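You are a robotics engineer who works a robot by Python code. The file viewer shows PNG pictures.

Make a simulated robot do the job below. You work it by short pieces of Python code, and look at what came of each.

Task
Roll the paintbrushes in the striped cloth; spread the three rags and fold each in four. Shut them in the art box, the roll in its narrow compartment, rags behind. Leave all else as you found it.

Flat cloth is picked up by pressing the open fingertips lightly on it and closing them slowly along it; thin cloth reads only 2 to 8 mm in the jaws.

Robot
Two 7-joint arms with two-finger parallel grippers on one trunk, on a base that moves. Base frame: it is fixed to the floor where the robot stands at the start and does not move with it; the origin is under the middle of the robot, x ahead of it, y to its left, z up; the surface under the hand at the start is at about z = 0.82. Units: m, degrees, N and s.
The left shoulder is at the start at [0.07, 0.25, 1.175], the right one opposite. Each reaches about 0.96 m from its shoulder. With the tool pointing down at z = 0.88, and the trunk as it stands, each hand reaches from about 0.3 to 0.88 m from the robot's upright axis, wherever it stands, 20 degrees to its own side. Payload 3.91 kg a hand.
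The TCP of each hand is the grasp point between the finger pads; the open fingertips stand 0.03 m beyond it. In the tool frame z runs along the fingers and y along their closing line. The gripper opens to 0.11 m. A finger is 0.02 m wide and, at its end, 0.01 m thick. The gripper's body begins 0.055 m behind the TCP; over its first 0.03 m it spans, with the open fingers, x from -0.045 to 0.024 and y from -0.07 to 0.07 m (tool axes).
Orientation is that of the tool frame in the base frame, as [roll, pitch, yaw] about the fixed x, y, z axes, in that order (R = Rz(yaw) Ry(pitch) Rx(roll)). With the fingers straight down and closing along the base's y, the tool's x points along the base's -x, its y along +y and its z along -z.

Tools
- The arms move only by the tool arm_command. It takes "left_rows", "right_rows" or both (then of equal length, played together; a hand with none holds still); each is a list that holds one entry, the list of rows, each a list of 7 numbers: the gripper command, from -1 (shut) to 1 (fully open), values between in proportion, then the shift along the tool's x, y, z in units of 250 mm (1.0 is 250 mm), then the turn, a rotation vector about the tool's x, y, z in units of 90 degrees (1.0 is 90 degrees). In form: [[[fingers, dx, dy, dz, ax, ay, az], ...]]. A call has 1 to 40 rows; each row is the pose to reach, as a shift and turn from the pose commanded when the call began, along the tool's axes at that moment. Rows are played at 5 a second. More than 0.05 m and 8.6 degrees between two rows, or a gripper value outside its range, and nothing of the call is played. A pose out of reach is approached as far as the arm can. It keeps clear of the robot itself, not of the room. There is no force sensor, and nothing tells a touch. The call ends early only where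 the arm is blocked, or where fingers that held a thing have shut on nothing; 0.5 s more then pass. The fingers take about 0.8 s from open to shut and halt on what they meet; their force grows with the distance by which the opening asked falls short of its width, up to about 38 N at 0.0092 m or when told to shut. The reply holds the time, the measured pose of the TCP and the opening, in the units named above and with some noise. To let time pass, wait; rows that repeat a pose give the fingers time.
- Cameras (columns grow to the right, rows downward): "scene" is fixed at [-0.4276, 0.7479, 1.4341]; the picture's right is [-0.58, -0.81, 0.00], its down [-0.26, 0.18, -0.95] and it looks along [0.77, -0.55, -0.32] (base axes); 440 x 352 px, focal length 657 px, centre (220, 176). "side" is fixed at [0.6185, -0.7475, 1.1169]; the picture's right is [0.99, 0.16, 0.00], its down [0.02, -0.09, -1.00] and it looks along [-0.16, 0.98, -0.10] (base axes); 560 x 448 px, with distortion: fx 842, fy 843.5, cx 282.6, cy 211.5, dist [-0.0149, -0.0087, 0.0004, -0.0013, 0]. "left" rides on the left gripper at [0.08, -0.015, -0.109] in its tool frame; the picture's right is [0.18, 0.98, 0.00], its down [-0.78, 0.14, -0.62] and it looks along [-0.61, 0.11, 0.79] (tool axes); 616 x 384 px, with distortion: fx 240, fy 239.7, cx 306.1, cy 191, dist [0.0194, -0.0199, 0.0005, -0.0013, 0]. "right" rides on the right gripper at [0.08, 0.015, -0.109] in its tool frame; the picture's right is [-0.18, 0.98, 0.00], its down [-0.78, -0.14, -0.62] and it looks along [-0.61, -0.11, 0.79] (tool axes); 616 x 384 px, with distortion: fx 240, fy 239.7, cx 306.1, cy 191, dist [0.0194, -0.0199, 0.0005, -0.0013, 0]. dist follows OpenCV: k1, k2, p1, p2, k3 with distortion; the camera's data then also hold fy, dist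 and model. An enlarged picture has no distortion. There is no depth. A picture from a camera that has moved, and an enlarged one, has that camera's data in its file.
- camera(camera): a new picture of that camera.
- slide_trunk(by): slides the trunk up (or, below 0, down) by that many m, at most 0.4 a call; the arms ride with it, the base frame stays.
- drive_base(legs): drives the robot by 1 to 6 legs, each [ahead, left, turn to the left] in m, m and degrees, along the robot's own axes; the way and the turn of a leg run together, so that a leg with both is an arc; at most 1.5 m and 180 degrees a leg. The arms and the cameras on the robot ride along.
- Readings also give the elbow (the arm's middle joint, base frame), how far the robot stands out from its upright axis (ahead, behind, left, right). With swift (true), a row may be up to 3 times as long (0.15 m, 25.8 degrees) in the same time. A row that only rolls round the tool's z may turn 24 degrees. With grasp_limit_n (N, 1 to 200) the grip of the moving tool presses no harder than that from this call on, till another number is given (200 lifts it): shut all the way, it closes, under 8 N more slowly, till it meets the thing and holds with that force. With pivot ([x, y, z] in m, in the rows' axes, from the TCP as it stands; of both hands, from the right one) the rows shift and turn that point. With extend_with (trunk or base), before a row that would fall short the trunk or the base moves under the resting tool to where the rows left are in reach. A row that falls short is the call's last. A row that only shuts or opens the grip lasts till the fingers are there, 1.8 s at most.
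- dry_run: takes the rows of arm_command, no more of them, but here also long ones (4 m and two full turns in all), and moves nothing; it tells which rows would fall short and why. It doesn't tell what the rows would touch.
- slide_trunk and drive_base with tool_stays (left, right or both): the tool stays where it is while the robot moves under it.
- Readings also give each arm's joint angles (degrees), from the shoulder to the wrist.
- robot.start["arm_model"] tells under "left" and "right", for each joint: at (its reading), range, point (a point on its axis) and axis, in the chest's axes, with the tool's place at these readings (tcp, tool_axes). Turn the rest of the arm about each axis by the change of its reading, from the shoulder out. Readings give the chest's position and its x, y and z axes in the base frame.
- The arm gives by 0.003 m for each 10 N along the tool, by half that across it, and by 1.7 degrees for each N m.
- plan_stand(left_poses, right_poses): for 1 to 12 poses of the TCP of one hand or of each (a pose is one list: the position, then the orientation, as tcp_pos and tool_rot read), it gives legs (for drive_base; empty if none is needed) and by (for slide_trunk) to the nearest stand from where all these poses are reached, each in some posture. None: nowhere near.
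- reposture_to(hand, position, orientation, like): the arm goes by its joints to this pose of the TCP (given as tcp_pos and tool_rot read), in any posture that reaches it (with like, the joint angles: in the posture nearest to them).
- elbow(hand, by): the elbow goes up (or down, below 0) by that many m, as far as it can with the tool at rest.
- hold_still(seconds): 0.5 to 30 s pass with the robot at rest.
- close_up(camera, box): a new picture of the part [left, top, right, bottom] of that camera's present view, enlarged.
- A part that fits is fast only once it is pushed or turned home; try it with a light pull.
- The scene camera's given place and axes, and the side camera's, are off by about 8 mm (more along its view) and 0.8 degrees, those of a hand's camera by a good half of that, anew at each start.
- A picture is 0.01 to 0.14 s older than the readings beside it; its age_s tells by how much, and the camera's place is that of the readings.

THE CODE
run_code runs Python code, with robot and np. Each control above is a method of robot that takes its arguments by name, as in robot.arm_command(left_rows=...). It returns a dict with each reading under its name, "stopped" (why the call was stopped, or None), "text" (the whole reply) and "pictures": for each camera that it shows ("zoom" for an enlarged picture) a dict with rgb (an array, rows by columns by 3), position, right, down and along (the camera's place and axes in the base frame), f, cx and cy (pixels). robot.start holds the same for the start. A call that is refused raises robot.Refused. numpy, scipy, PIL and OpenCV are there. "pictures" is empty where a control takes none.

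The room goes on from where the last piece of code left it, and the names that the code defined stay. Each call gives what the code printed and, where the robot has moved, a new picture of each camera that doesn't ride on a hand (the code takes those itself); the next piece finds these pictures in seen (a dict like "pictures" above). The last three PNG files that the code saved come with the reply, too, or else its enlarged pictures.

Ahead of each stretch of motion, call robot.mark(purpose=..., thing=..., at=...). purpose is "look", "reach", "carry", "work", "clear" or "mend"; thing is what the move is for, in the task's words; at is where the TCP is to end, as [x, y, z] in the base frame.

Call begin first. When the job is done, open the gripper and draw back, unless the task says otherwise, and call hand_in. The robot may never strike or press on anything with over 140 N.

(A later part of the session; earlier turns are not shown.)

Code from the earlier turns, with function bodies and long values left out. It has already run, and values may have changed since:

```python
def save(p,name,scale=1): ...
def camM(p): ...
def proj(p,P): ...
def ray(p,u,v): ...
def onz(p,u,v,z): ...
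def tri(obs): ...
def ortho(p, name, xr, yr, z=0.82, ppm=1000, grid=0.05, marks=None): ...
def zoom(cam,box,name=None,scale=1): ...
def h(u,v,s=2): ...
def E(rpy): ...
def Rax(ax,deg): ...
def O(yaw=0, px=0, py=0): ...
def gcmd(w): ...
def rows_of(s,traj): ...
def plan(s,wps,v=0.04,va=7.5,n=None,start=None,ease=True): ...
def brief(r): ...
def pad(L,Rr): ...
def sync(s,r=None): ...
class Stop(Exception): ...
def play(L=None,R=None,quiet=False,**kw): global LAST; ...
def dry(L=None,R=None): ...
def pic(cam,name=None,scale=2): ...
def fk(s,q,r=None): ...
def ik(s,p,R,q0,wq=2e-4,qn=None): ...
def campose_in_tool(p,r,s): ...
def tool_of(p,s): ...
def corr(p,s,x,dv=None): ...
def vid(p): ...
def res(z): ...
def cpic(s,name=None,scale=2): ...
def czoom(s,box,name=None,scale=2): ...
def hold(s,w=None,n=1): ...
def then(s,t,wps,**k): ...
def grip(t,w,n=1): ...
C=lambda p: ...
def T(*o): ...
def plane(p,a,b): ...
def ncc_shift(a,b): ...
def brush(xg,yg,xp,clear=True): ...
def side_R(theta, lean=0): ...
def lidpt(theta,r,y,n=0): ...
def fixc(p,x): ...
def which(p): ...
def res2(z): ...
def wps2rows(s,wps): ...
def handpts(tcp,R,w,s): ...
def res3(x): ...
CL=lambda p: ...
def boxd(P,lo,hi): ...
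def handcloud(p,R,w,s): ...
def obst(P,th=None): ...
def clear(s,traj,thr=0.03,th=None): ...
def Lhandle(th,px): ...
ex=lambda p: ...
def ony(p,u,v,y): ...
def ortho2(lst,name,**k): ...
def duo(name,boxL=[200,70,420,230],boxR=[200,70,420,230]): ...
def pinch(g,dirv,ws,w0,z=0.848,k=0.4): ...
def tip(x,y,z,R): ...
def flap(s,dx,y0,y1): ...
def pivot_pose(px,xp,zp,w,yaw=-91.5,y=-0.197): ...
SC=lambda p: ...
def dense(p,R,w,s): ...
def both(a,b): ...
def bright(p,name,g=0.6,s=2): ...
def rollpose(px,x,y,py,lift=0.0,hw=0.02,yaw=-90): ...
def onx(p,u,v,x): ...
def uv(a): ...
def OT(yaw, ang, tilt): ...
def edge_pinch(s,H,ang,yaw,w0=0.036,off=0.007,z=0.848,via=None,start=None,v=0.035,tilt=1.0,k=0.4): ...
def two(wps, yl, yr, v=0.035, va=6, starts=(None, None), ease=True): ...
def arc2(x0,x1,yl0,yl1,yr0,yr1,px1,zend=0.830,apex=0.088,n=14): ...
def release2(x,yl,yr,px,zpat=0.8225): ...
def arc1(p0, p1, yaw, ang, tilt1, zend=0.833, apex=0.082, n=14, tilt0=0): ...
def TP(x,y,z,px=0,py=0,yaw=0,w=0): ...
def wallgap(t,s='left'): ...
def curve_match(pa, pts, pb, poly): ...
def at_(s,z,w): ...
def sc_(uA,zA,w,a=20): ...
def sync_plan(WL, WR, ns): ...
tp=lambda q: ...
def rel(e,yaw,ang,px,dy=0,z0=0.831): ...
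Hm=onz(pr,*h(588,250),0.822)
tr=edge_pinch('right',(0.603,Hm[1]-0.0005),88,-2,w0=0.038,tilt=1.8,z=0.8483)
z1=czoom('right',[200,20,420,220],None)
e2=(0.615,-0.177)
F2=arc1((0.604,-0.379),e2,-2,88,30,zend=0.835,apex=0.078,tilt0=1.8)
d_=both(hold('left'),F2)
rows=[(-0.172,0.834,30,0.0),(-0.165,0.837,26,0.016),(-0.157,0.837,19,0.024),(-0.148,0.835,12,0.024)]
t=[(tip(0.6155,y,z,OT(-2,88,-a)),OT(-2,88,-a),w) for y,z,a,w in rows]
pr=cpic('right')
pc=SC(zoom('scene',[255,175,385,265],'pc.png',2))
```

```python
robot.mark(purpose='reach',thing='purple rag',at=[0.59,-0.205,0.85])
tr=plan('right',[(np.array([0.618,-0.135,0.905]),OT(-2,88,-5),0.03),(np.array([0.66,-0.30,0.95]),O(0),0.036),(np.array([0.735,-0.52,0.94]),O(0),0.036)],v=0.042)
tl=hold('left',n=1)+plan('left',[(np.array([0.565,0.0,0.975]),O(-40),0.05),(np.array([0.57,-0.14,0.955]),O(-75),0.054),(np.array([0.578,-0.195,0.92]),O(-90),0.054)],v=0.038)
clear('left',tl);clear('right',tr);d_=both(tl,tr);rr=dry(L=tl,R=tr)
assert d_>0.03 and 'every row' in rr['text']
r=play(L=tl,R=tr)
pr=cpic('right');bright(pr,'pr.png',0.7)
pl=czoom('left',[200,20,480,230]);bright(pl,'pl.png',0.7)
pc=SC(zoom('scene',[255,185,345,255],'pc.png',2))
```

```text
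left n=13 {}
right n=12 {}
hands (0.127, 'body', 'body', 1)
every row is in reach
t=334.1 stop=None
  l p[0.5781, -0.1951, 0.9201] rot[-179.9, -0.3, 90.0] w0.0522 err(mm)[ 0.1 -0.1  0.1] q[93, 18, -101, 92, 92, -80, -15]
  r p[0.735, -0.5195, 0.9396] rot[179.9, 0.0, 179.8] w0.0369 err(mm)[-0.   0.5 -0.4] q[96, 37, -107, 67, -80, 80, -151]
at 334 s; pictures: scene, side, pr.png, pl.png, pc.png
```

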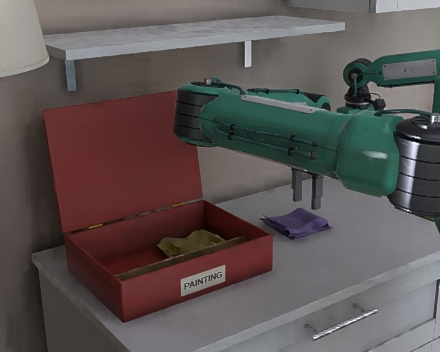

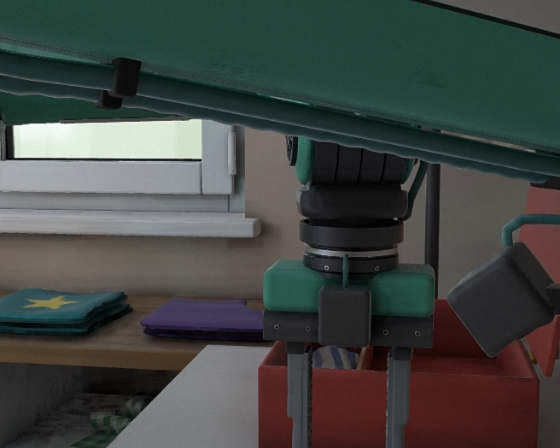

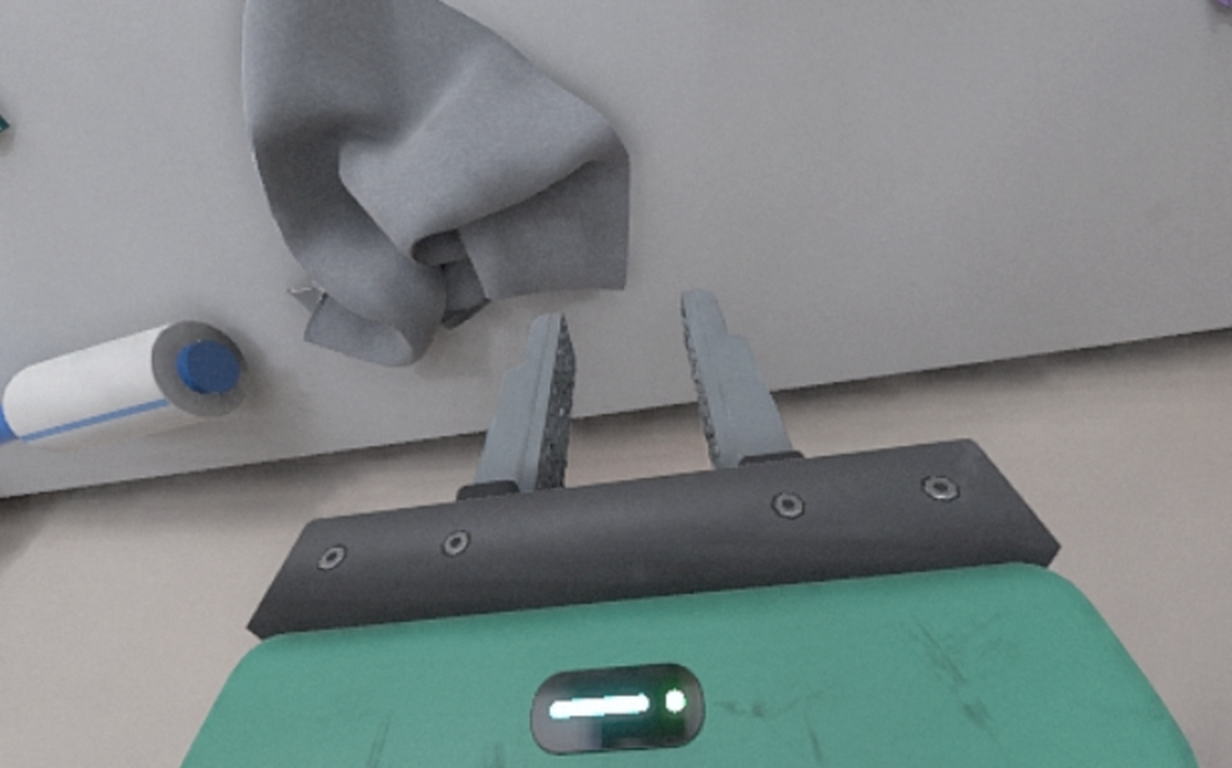

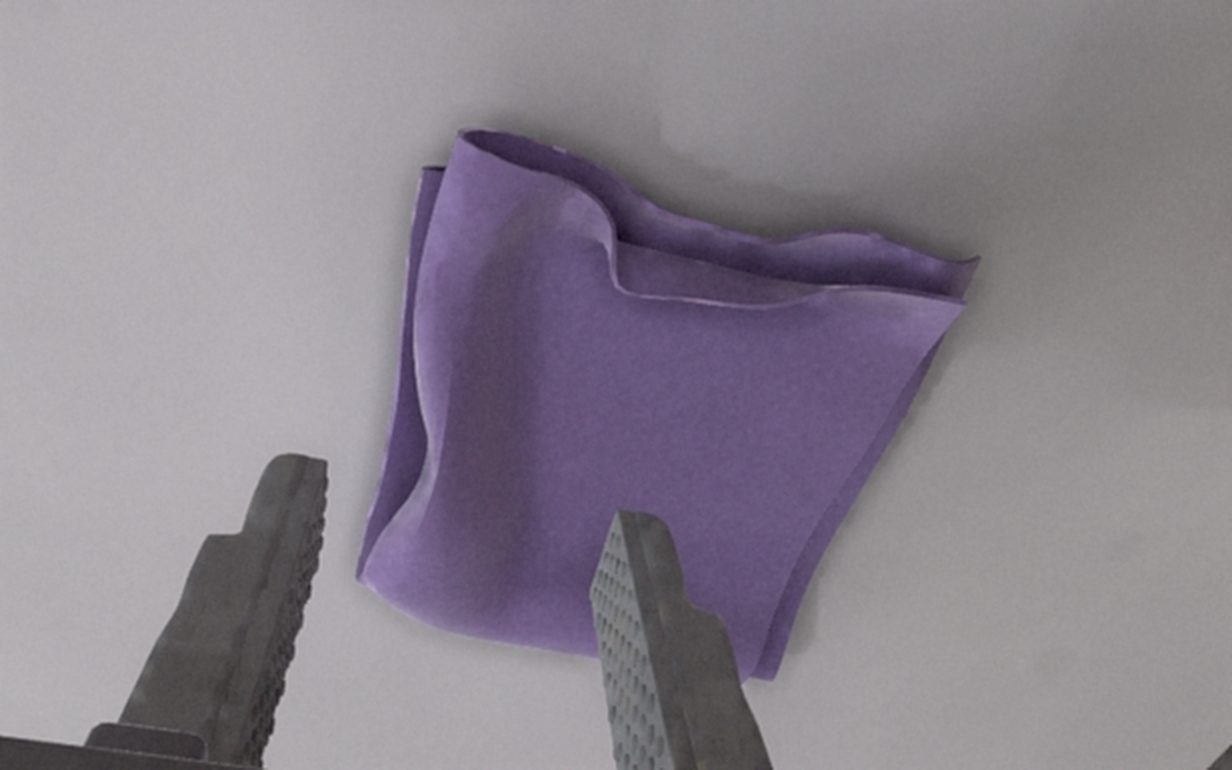

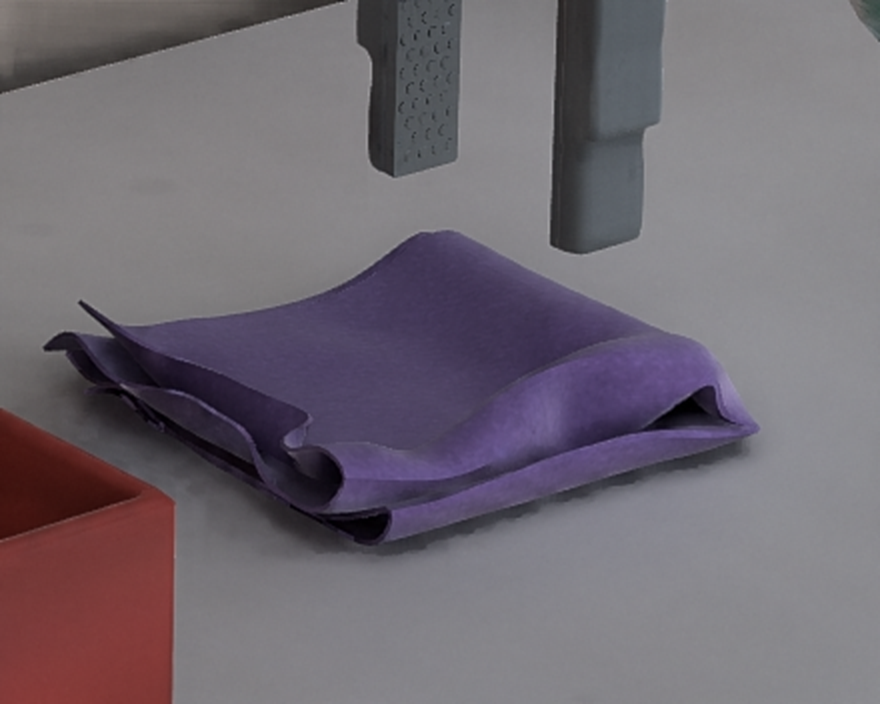

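```python
for nm,(u,v),z in [('bottom L',(422,168),0.826),('bottom mid',(395,400),0.826),('bottom R',(357,580),0.823),('top L',(459,132),0.84),('top mid',(415,370),0.84),('far L',(980,258),0.835),('far R',(773,680),0.828),('spine',(560,650),0.828),('open',(760,240),0.832)]:
    print(nm,onz(pl,*h(u,v),z).round(4))
gr2=czoom('right',[110,0,340,200]);bright(gr2,'z2.png',0.7)
ortho(pl,'o.png',(0.53,0.71),(-0.30,-0.12),0.83,3500,0.02);
```

```text
bottom L [ 0.5596 -0.1499  0.826 ]
bottom mid [ 0.56   -0.2024  0.826 ]
bottom R [ 0.5555 -0.2609  0.823 ]
top L [ 0.5663 -0.1396  0.84  ]
top mid [ 0.5642 -0.188   0.84  ]
far L [ 0.6788 -0.1433  0.835 ]
far R [ 0.6854 -0.2707  0.828 ]
spine [ 0.6181 -0.2714  0.828 ]
open [ 0.6326 -0.1491  0.832 ]
at 334 s; pictures: z2.png, o.png
```

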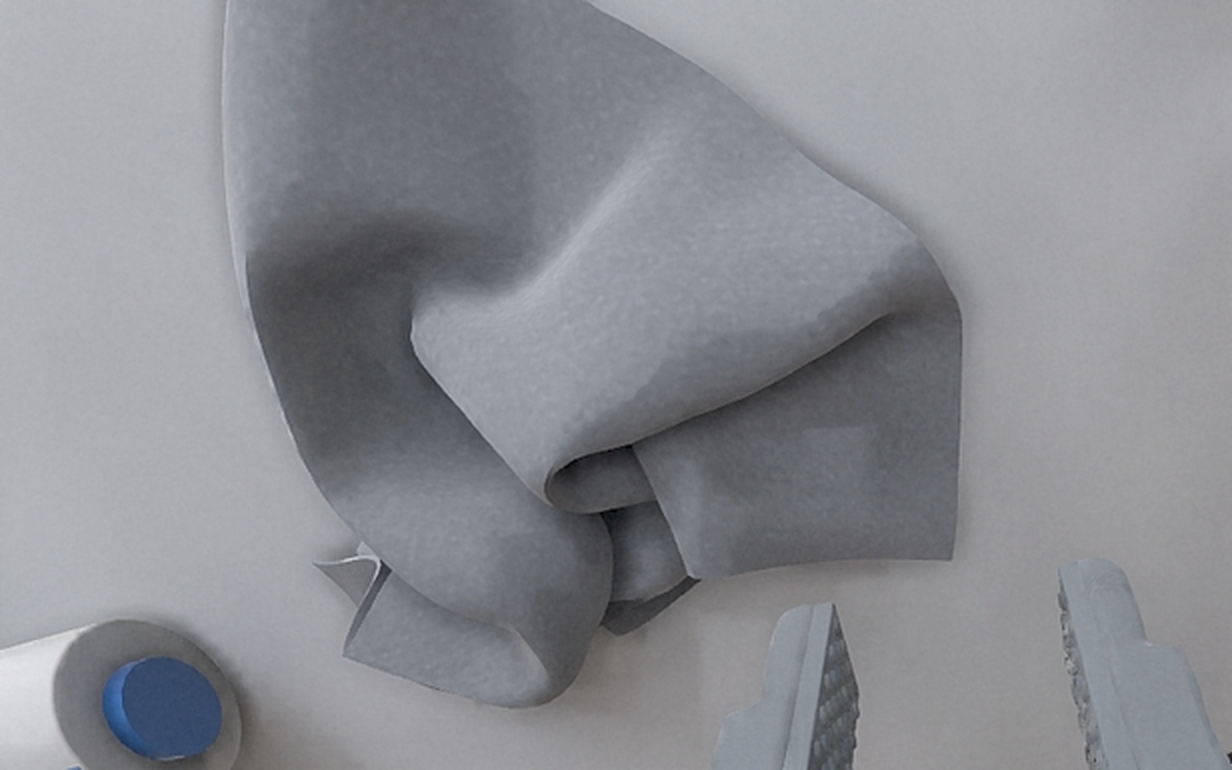

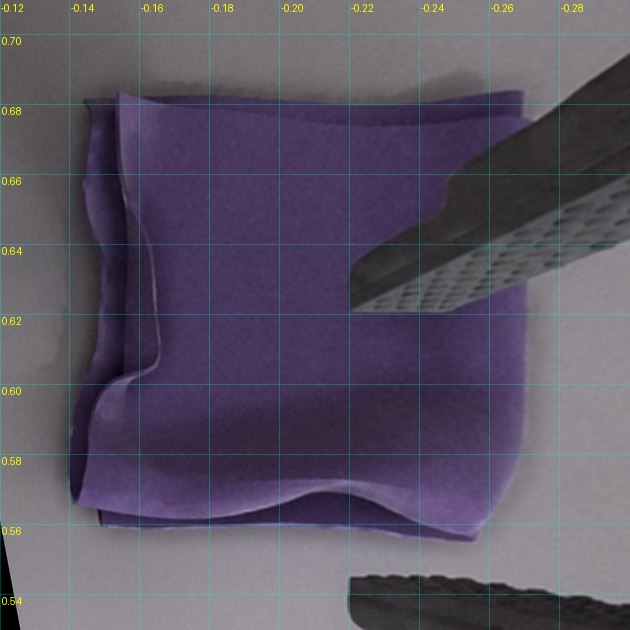

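```python
tl=edge_pinch('left',(0.560,-0.205),0,-90,w0=0.055,off=0.010,tilt=2.2,z=0.8488)
r=play(L=tl,grasp_limit_n=25)
z1=czoom('left',[200,20,480,230],None);bright(z1,'z1.png',0.7)
pc=SC(zoom('scene',[255,185,345,255],'pc.png',2))
```

```text
t=337.1 stop=None
  l p[0.5974, -0.2053, 0.8516] rot[177.6, 0.0, 89.8] w0.0068 err(mm)[ 0.7 -0.3  2.8] q[87, 15, -104, 87, 85, -75, -16]
  r p[0.7348, -0.5197, 0.9397] rot[179.9, 0.0, 179.8] w0.0369 err(mm)[-0.2  0.3 -0.3] q[96, 37, -107, 67, -80, 80, -151]
at 337 s; pictures: scene, side, z1.png, pc.png
```

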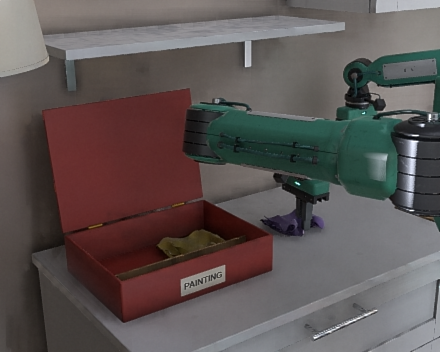

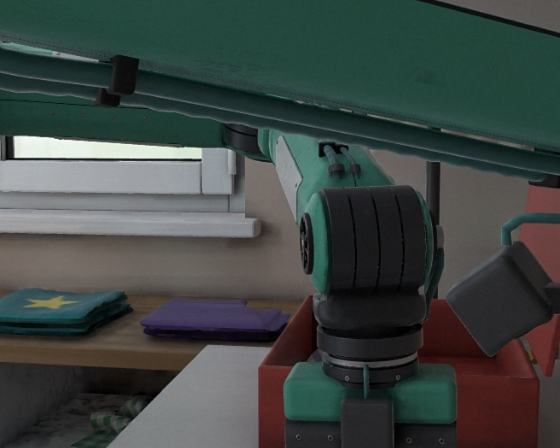

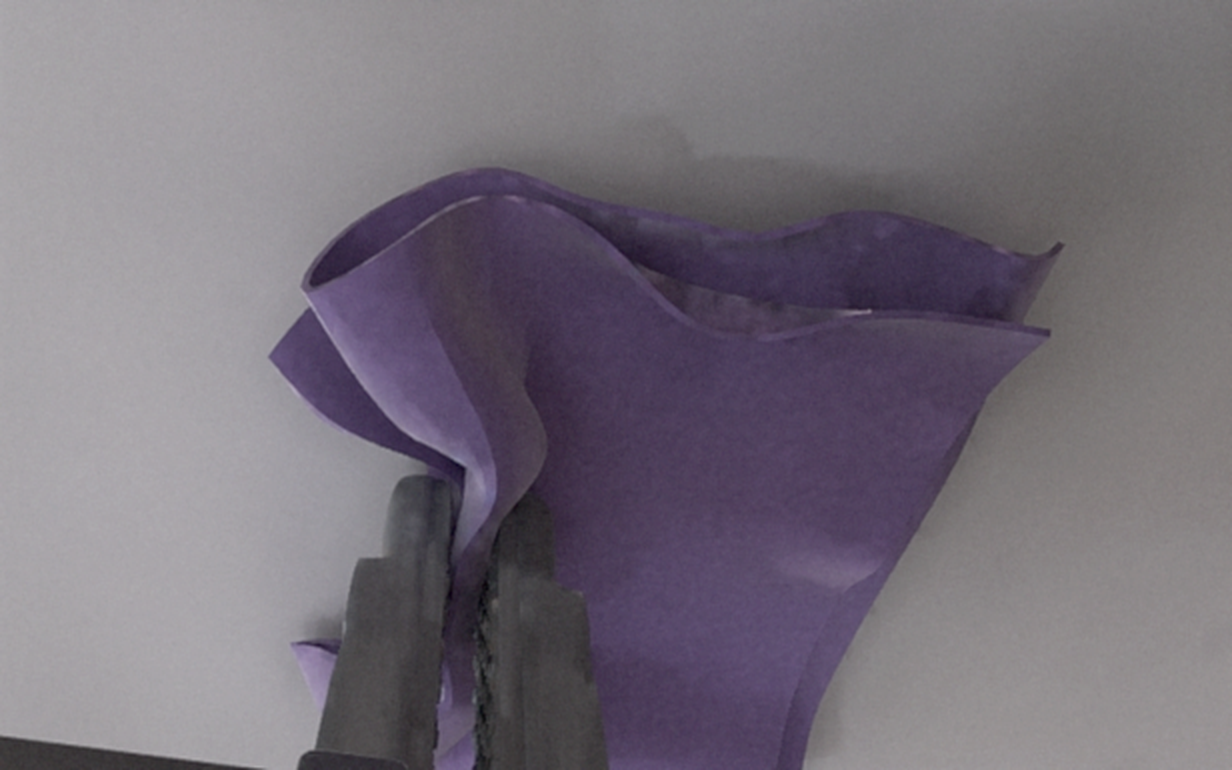

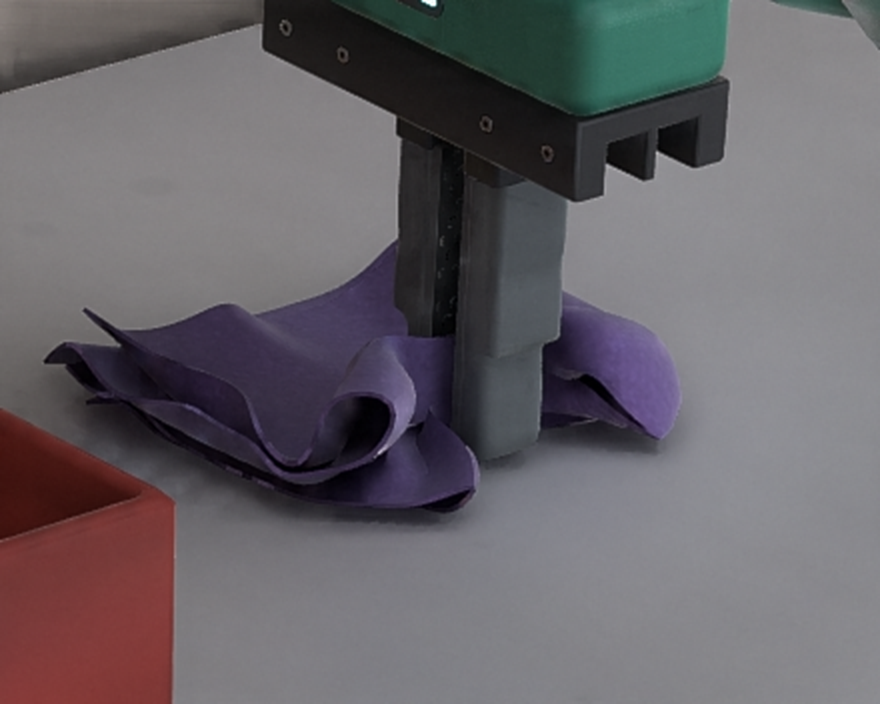

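```python
robot.mark(purpose='carry',thing='purple rag',at=[0.642,0.17,0.868])
tl=plan('left',[(np.array([0.600,-0.205,0.865]),O(-90,2),0),(np.array([0.606,-0.203,0.895]),O(-90,4),0)],v=0.015)
r=play(L=tl,grasp_limit_n=25)
z1=czoom('left',[200,20,480,230],None);bright(z1,'z1.png',0.7)
pc=SC(zoom('scene',[255,175,345,250],'pc.png',2))
```

```text
t=338.4 stop=None
  l p[0.6064, -0.2027, 0.8951] rot[176.1, -0.2, 89.8] w0.0057 err(mm)[0.4 0.3 0.1] q[91, 16, -102, 88, 87, -77, -17]
  r p[0.7351, -0.5199, 0.9397] rot[179.9, 0.0, 179.8] w0.0369 err(mm)[ 0.1  0.1 -0.3] q[96, 37, -107, 67, -80, 80, -151]
at 339 s; pictures: scene, side, z1.png, pc.png
```

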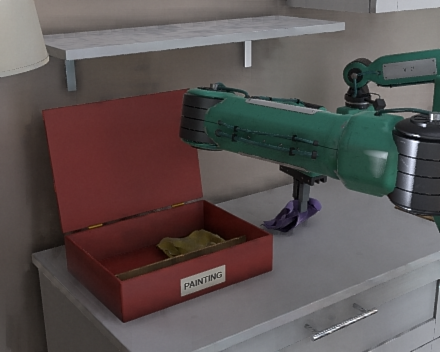

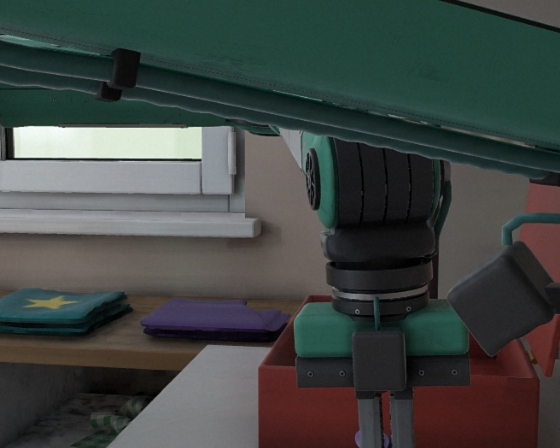

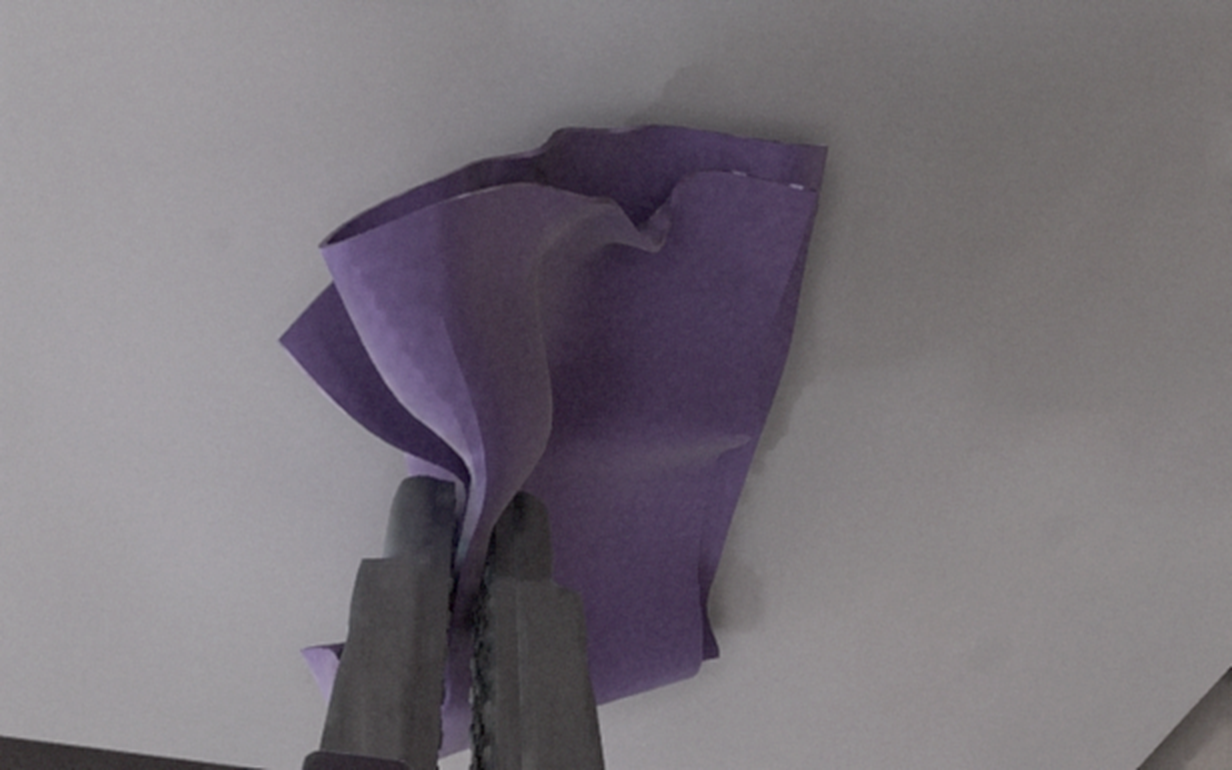

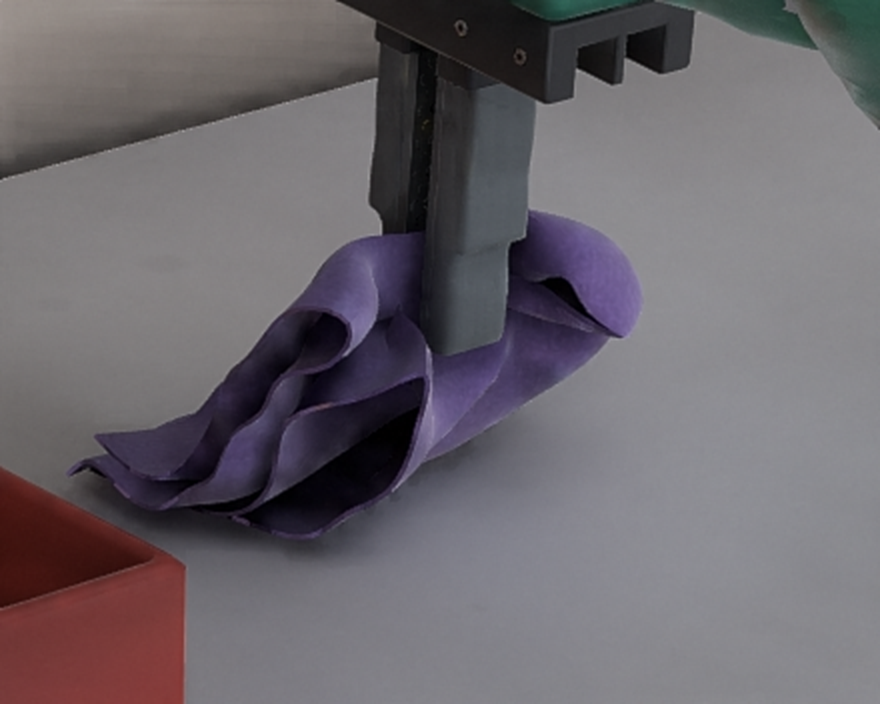

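```python
tl=plan('left',[TP(0.606,-0.195,0.905,4,0,-88),TP(0.595,-0.175,0.945,5,0,-60),TP(0.584,-0.15,0.975,8,0,-25)],v=0.022,va=7)
ds=[round(float(obst(handcloud(p,R_,w,'left')['wrist'])['shelf'].min()),3) for p,R_,w in tl];print(min(ds));assert min(ds)>0.022
r=play(L=tl,grasp_limit_n=25)
pl=cpic('left');bright(pl,'pl.png',0.7)
pc=SC(zoom('scene',[230,140,350,250],'pc.png',2))
sd=zoom('side',[270,280,480,448],None);bright(sd,'sd.png',0.6)
```

```text
0.029
t=341.4 stop=None
  l p[0.5805, -0.1503, 1.0048] rot[176.2, 7.0, 154.8] w0.0053 err(mm)[ 0.7 -0.3  0.1] q[100, 25, -98, 101, 90, -83, 51]
  r p[0.7351, -0.5195, 0.9397] rot[179.9, 0.0, 179.8] w0.0369 err(mm)[ 0.1  0.5 -0.3] q[96, 37, -107, 67, -80, 80, -151]
at 342 s; pictures: scene, side, pl.png, pc.png, sd.png
```

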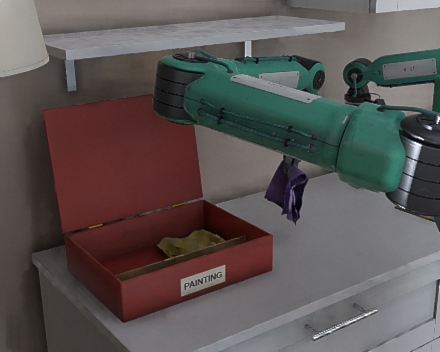

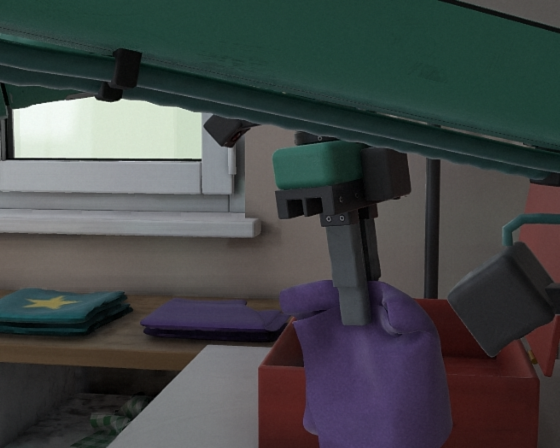

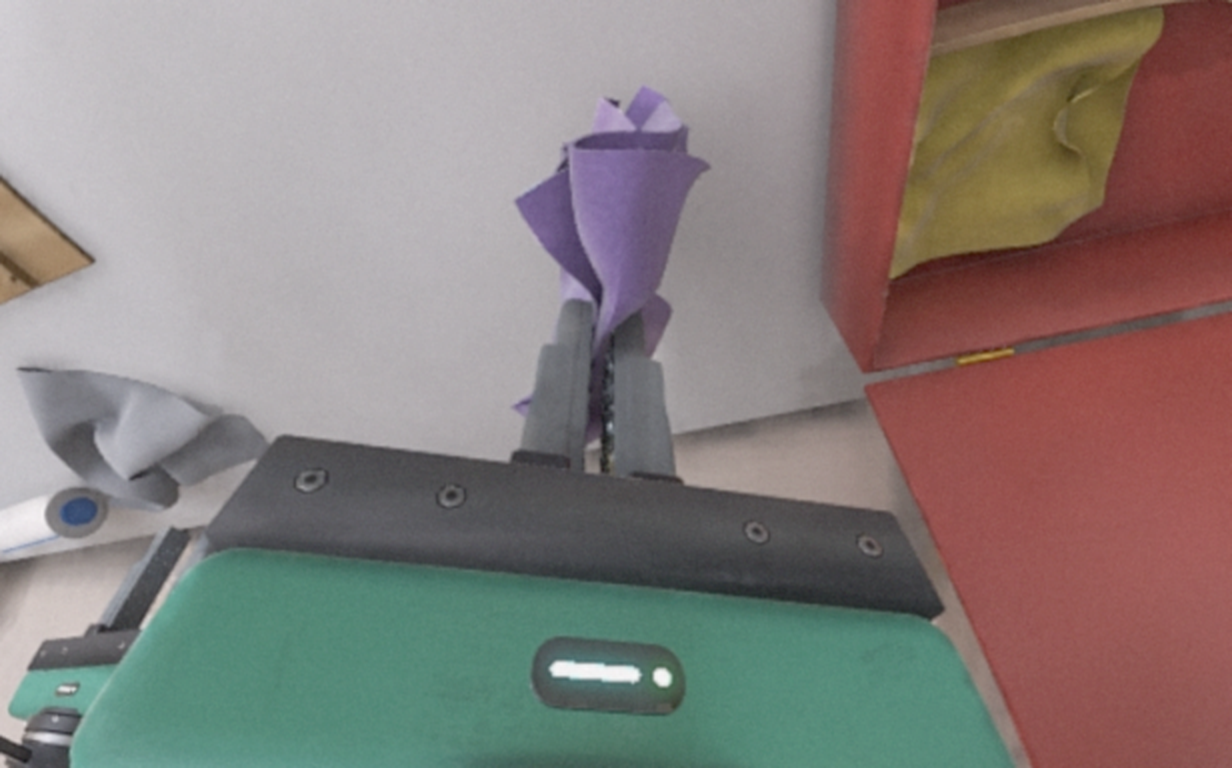

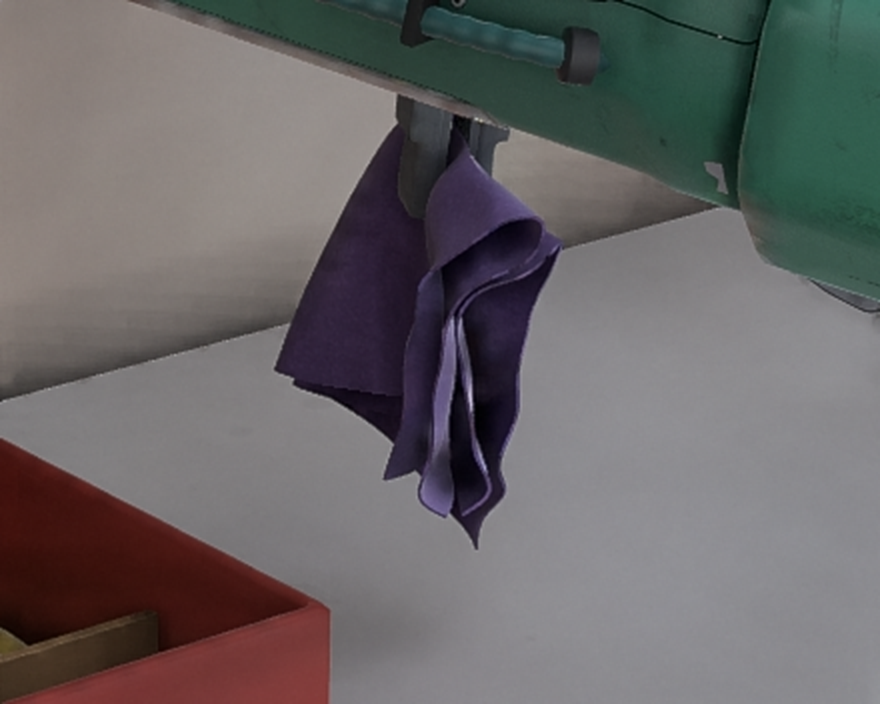

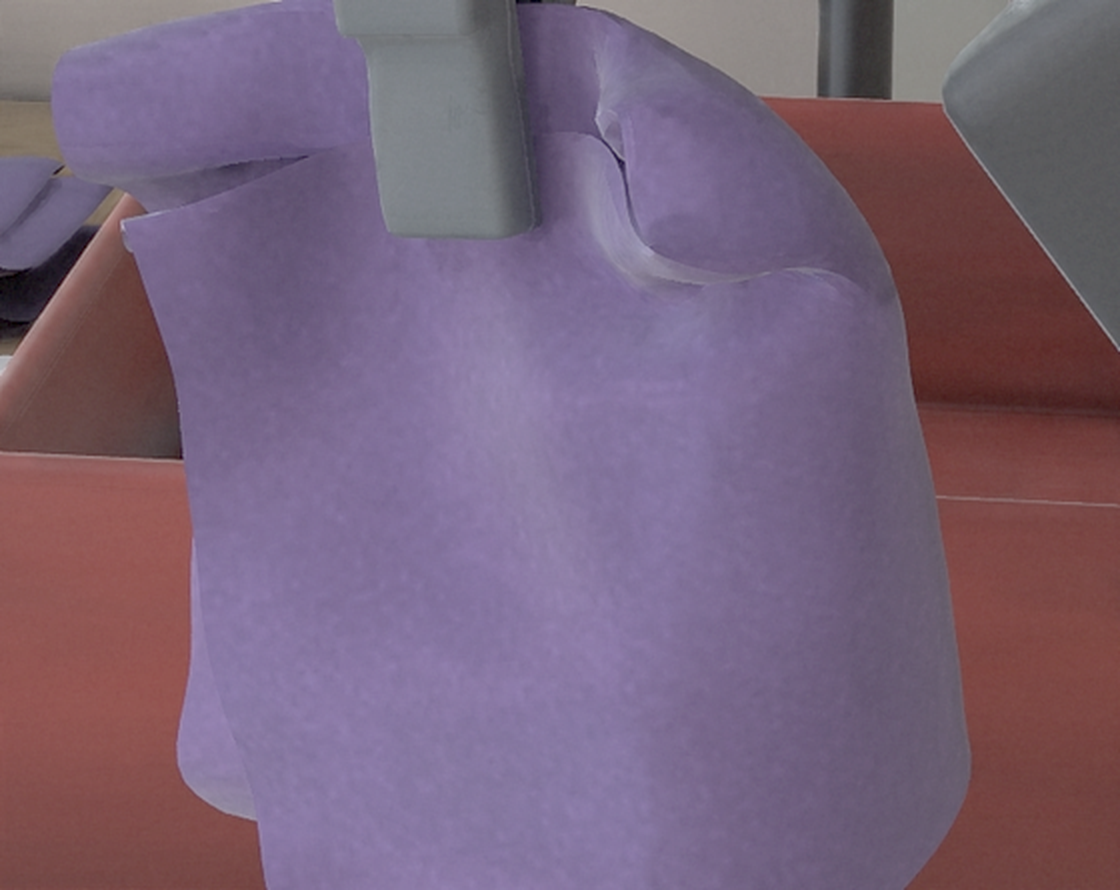

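```python
tl=plan('left',[TP(0.586,-0.115,1.025,14,0,-10),TP(0.596,0.0,1.036,17),TP(0.602,0.21,1.02,18),TP(0.614,0.272,0.968,13),TP(0.634,0.277,0.946,4,3)],v=0.032,va=6)
ds=[round(float(obst(handcloud(p,R_,w,'left')['wrist'])['shelf'].min()),3) for p,R_,w in tl];print(ds);rr=dry(L=tl)
assert min(ds)>0.022 and 'every row' in rr['text']
r=play(L=tl,grasp_limit_n=25);print(r['left_elbow'])
pl=cpic('left');bright(pl,'pl.png',0.7)
pc=SC(zoom('scene',[60,180,210,300],'pc.png',2))
sd=zoom('side',[330,260,540,428],None);bright(sd,'sd.png',0.7)
```

```text
[0.039, 0.041, 0.046, 0.048, 0.045, 0.043, 0.043, 0.042, 0.043, 0.043, 0.044, 0.046, 0.047, 0.047, 0.04, 0.036, 0.026, 0.035, 0.033]
every row is in reach
t=346.5 stop=None
  l p[0.6325, 0.2762, 0.9765] rot[176.9, 4.1, 179.9] w0.0053 err(mm)[0.6 0.8 0.6] q[100, 63, -103, 87, 90, -83, 24]
  r p[0.7351, -0.518, 0.9399] rot[180.0, -0.1, 179.8] w0.0369 err(mm)[ 0.1  2.  -0.1] q[96, 37, -107, 67, -80, 80, -152]
[0.2681, 0.3959, 1.195]
at 347 s; pictures: scene, side, pl.png, pc.png, sd.png
```

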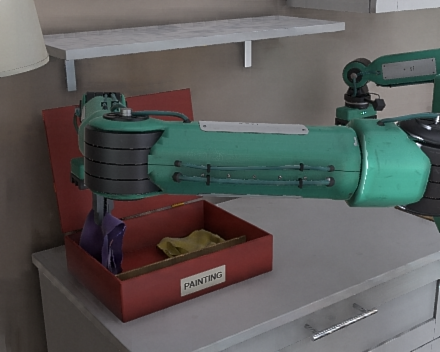

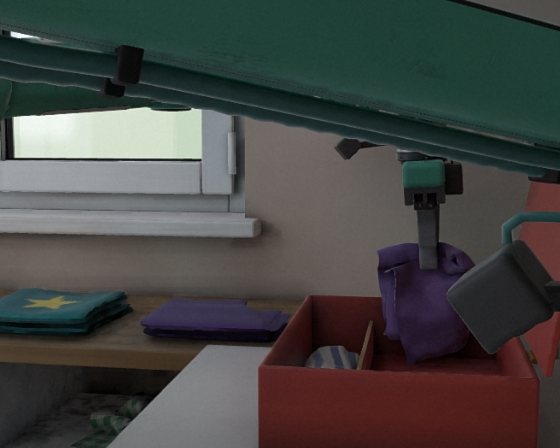

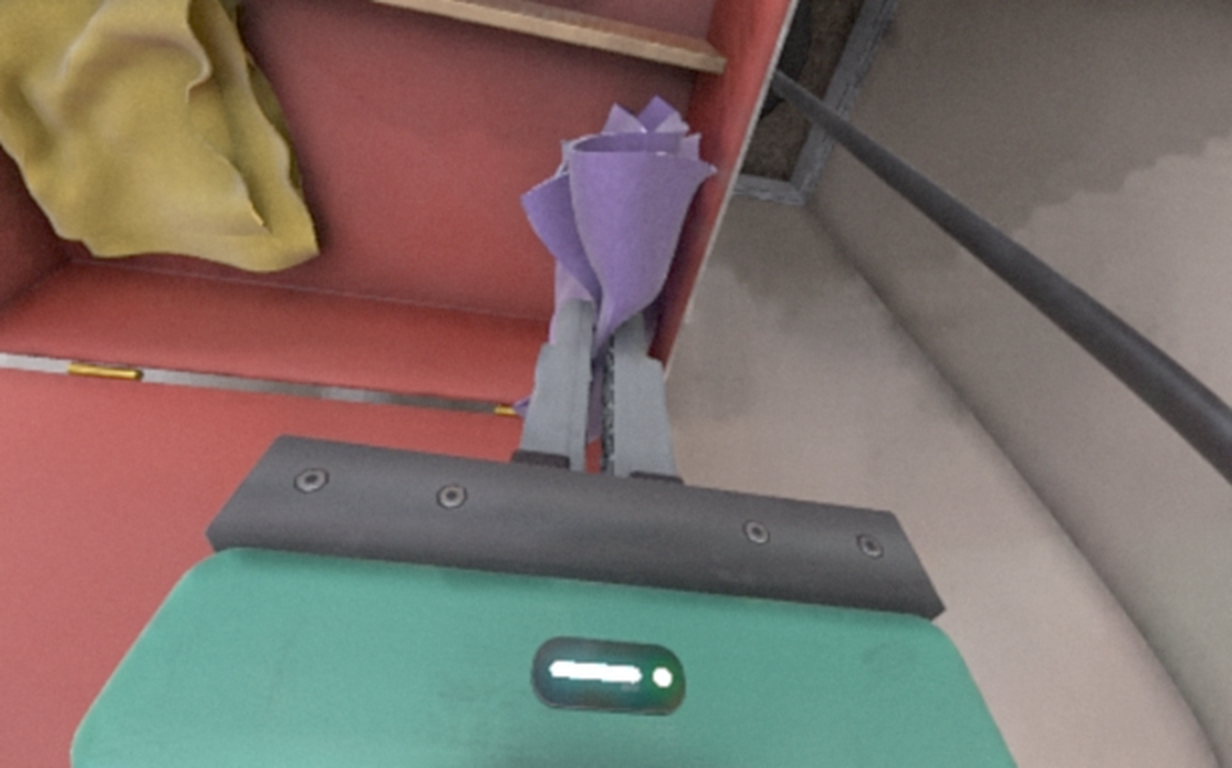

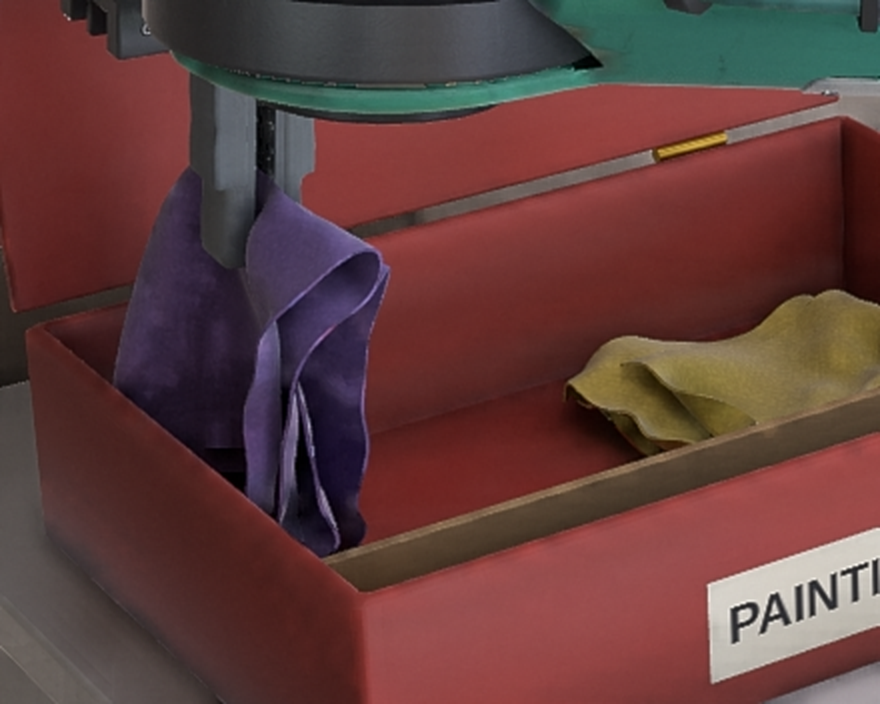

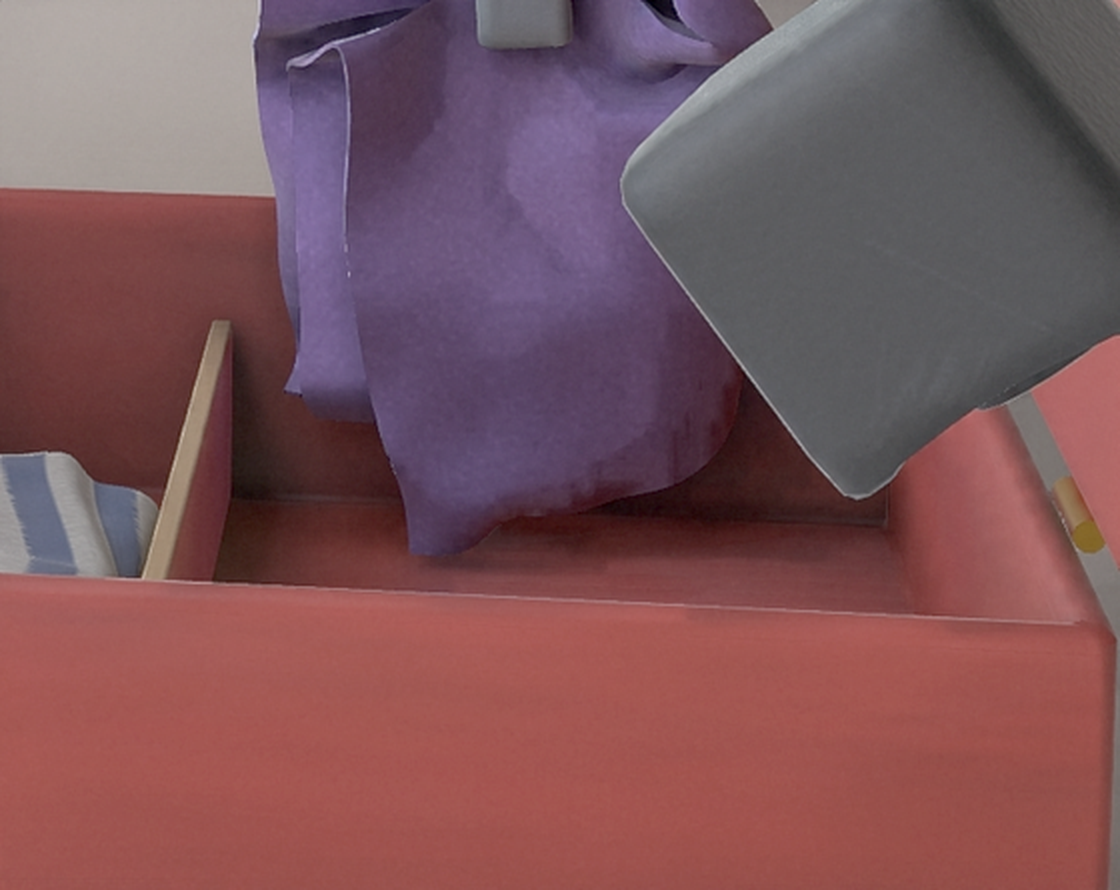

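```python
tl=plan('left',[TP(0.639,0.257,0.933,2,8),TP(0.643,0.226,0.905,0,16),TP(0.644,0.196,0.868,0,22),TP(0.644,0.176,0.843,0,24)],v=0.018,va=5)
print(wallgap(tl))
r=play(L=tl,grasp_limit_n=25)
pl=cpic('left');bright(pl,'pl.png',0.7)
pc=SC(zoom('scene',[80,195,200,290],'pc.png',2))
sd=zoom('side',[350,290,530,400],None);bright(sd,'sd.png',0.7)
```

```text
0.0347
t=349.3 stop=None
  l p[0.645, 0.164, 0.8709] rot[156.0, 0.1, 180.0] w0.0053 err(mm)[1.  0.2 0.5] q[93, 44, -112, 88, 76, -87, 47]
  r p[0.7352, -0.5184, 0.9397] rot[179.9, 0.0, 179.8] w0.0369 err(mm)[ 0.2  1.6 -0.3] q[96, 37, -107, 67, -80, 80, -151]
at 349 s; pictures: scene, side, pl.png, pc.png, sd.png
```

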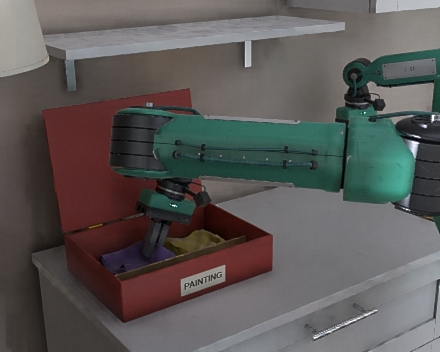

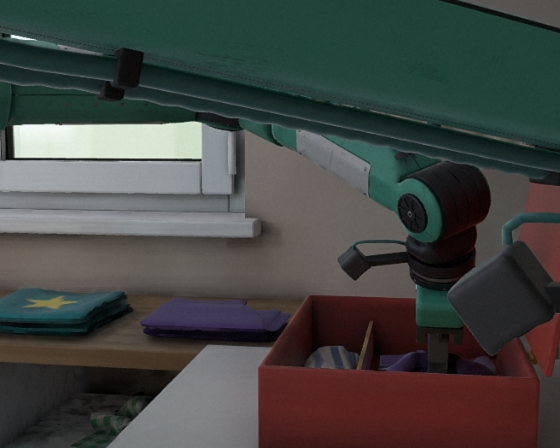

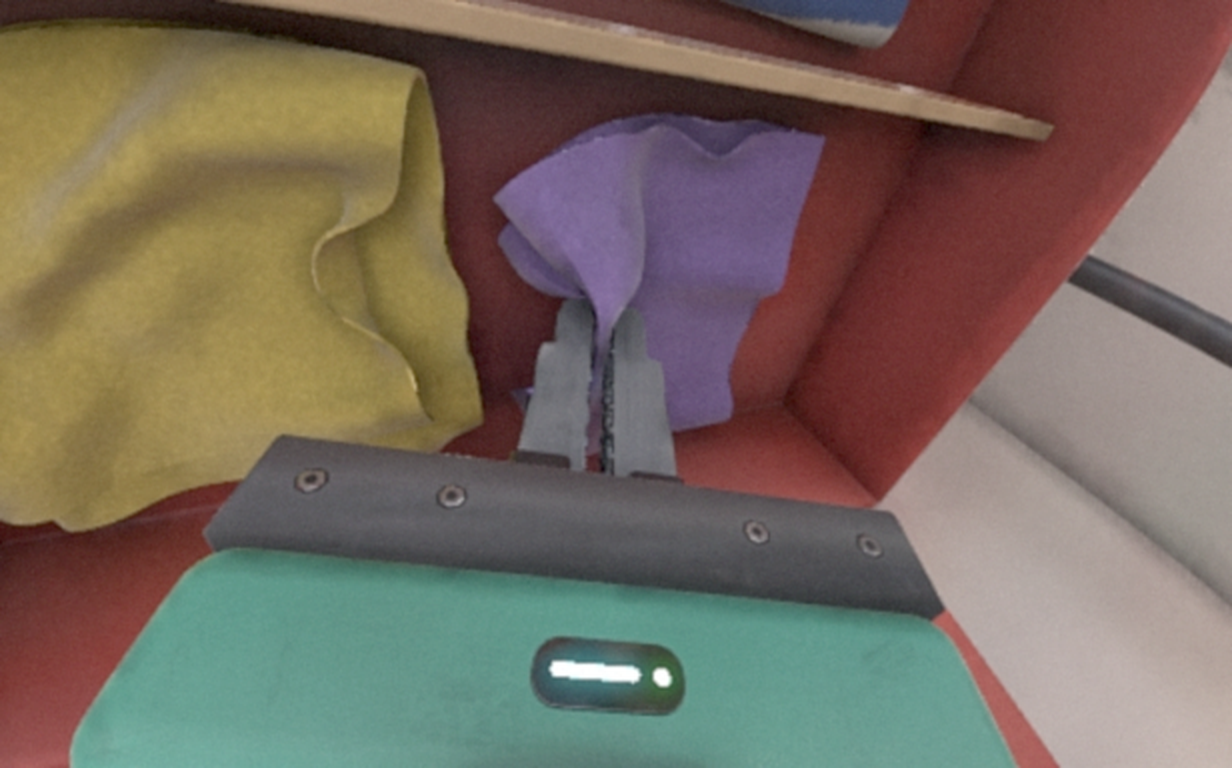

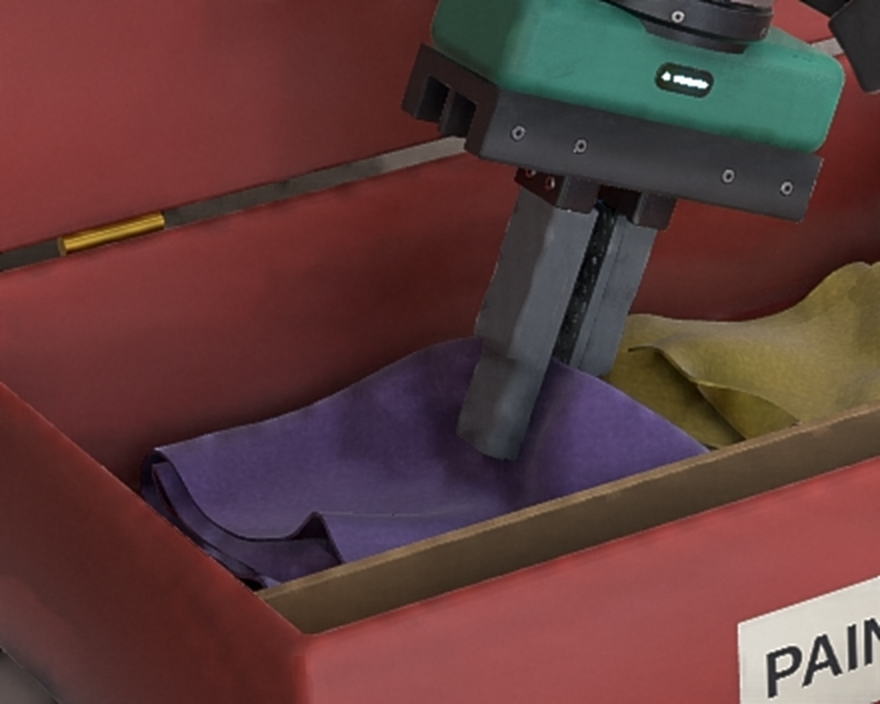

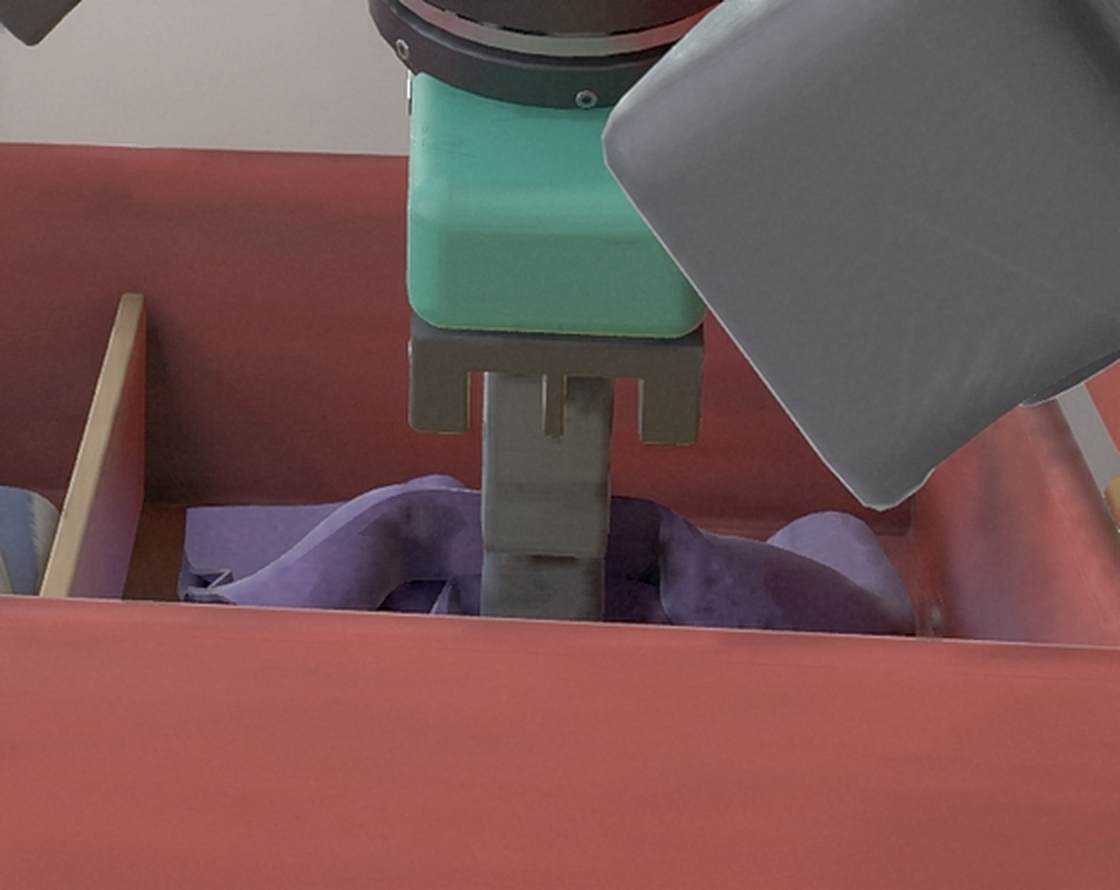

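```python
robot.mark(purpose='clear',thing='purple rag',at=[0.62,0.17,0.96])
tl=[TP(0.643,0.170,0.8455,0,21,w=0.018),TP(0.643,0.163,0.848,0,15,w=0.022),TP(0.643,0.156,0.854,0,9,w=0.022)]
tl=then('left',tl,[TP(0.642,0.153,0.88,0,3,w=0.024),TP(0.625,0.165,0.93,0,0,w=0.036)],v=0.025)
print(wallgap(tl))
r=play(L=tl,grasp_limit_n=25)
pl=czoom('left',[100,20,500,260]);bright(pl,'pl.png',0.65)
pc=SC(zoom('scene',[85,215,195,290]));bright(pc,'pc.png',0.6)
```

```text
0.0379
t=351.5 stop=None
  l p[0.6259, 0.1651, 0.9606] rot[179.7, 0.0, 180.0] w0.0369 err(mm)[0.9 0.1 0.6] q[98, 55, -102, 92, 94, -84, 37]
  r p[0.7352, -0.5181, 0.9398] rot[180.0, -0.1, 179.8] w0.0369 err(mm)[ 0.2  1.9 -0.2] q[97, 37, -108, 67, -80, 79, -152]
at 352 s; pictures: scene, side, pl.png, pc.png
```

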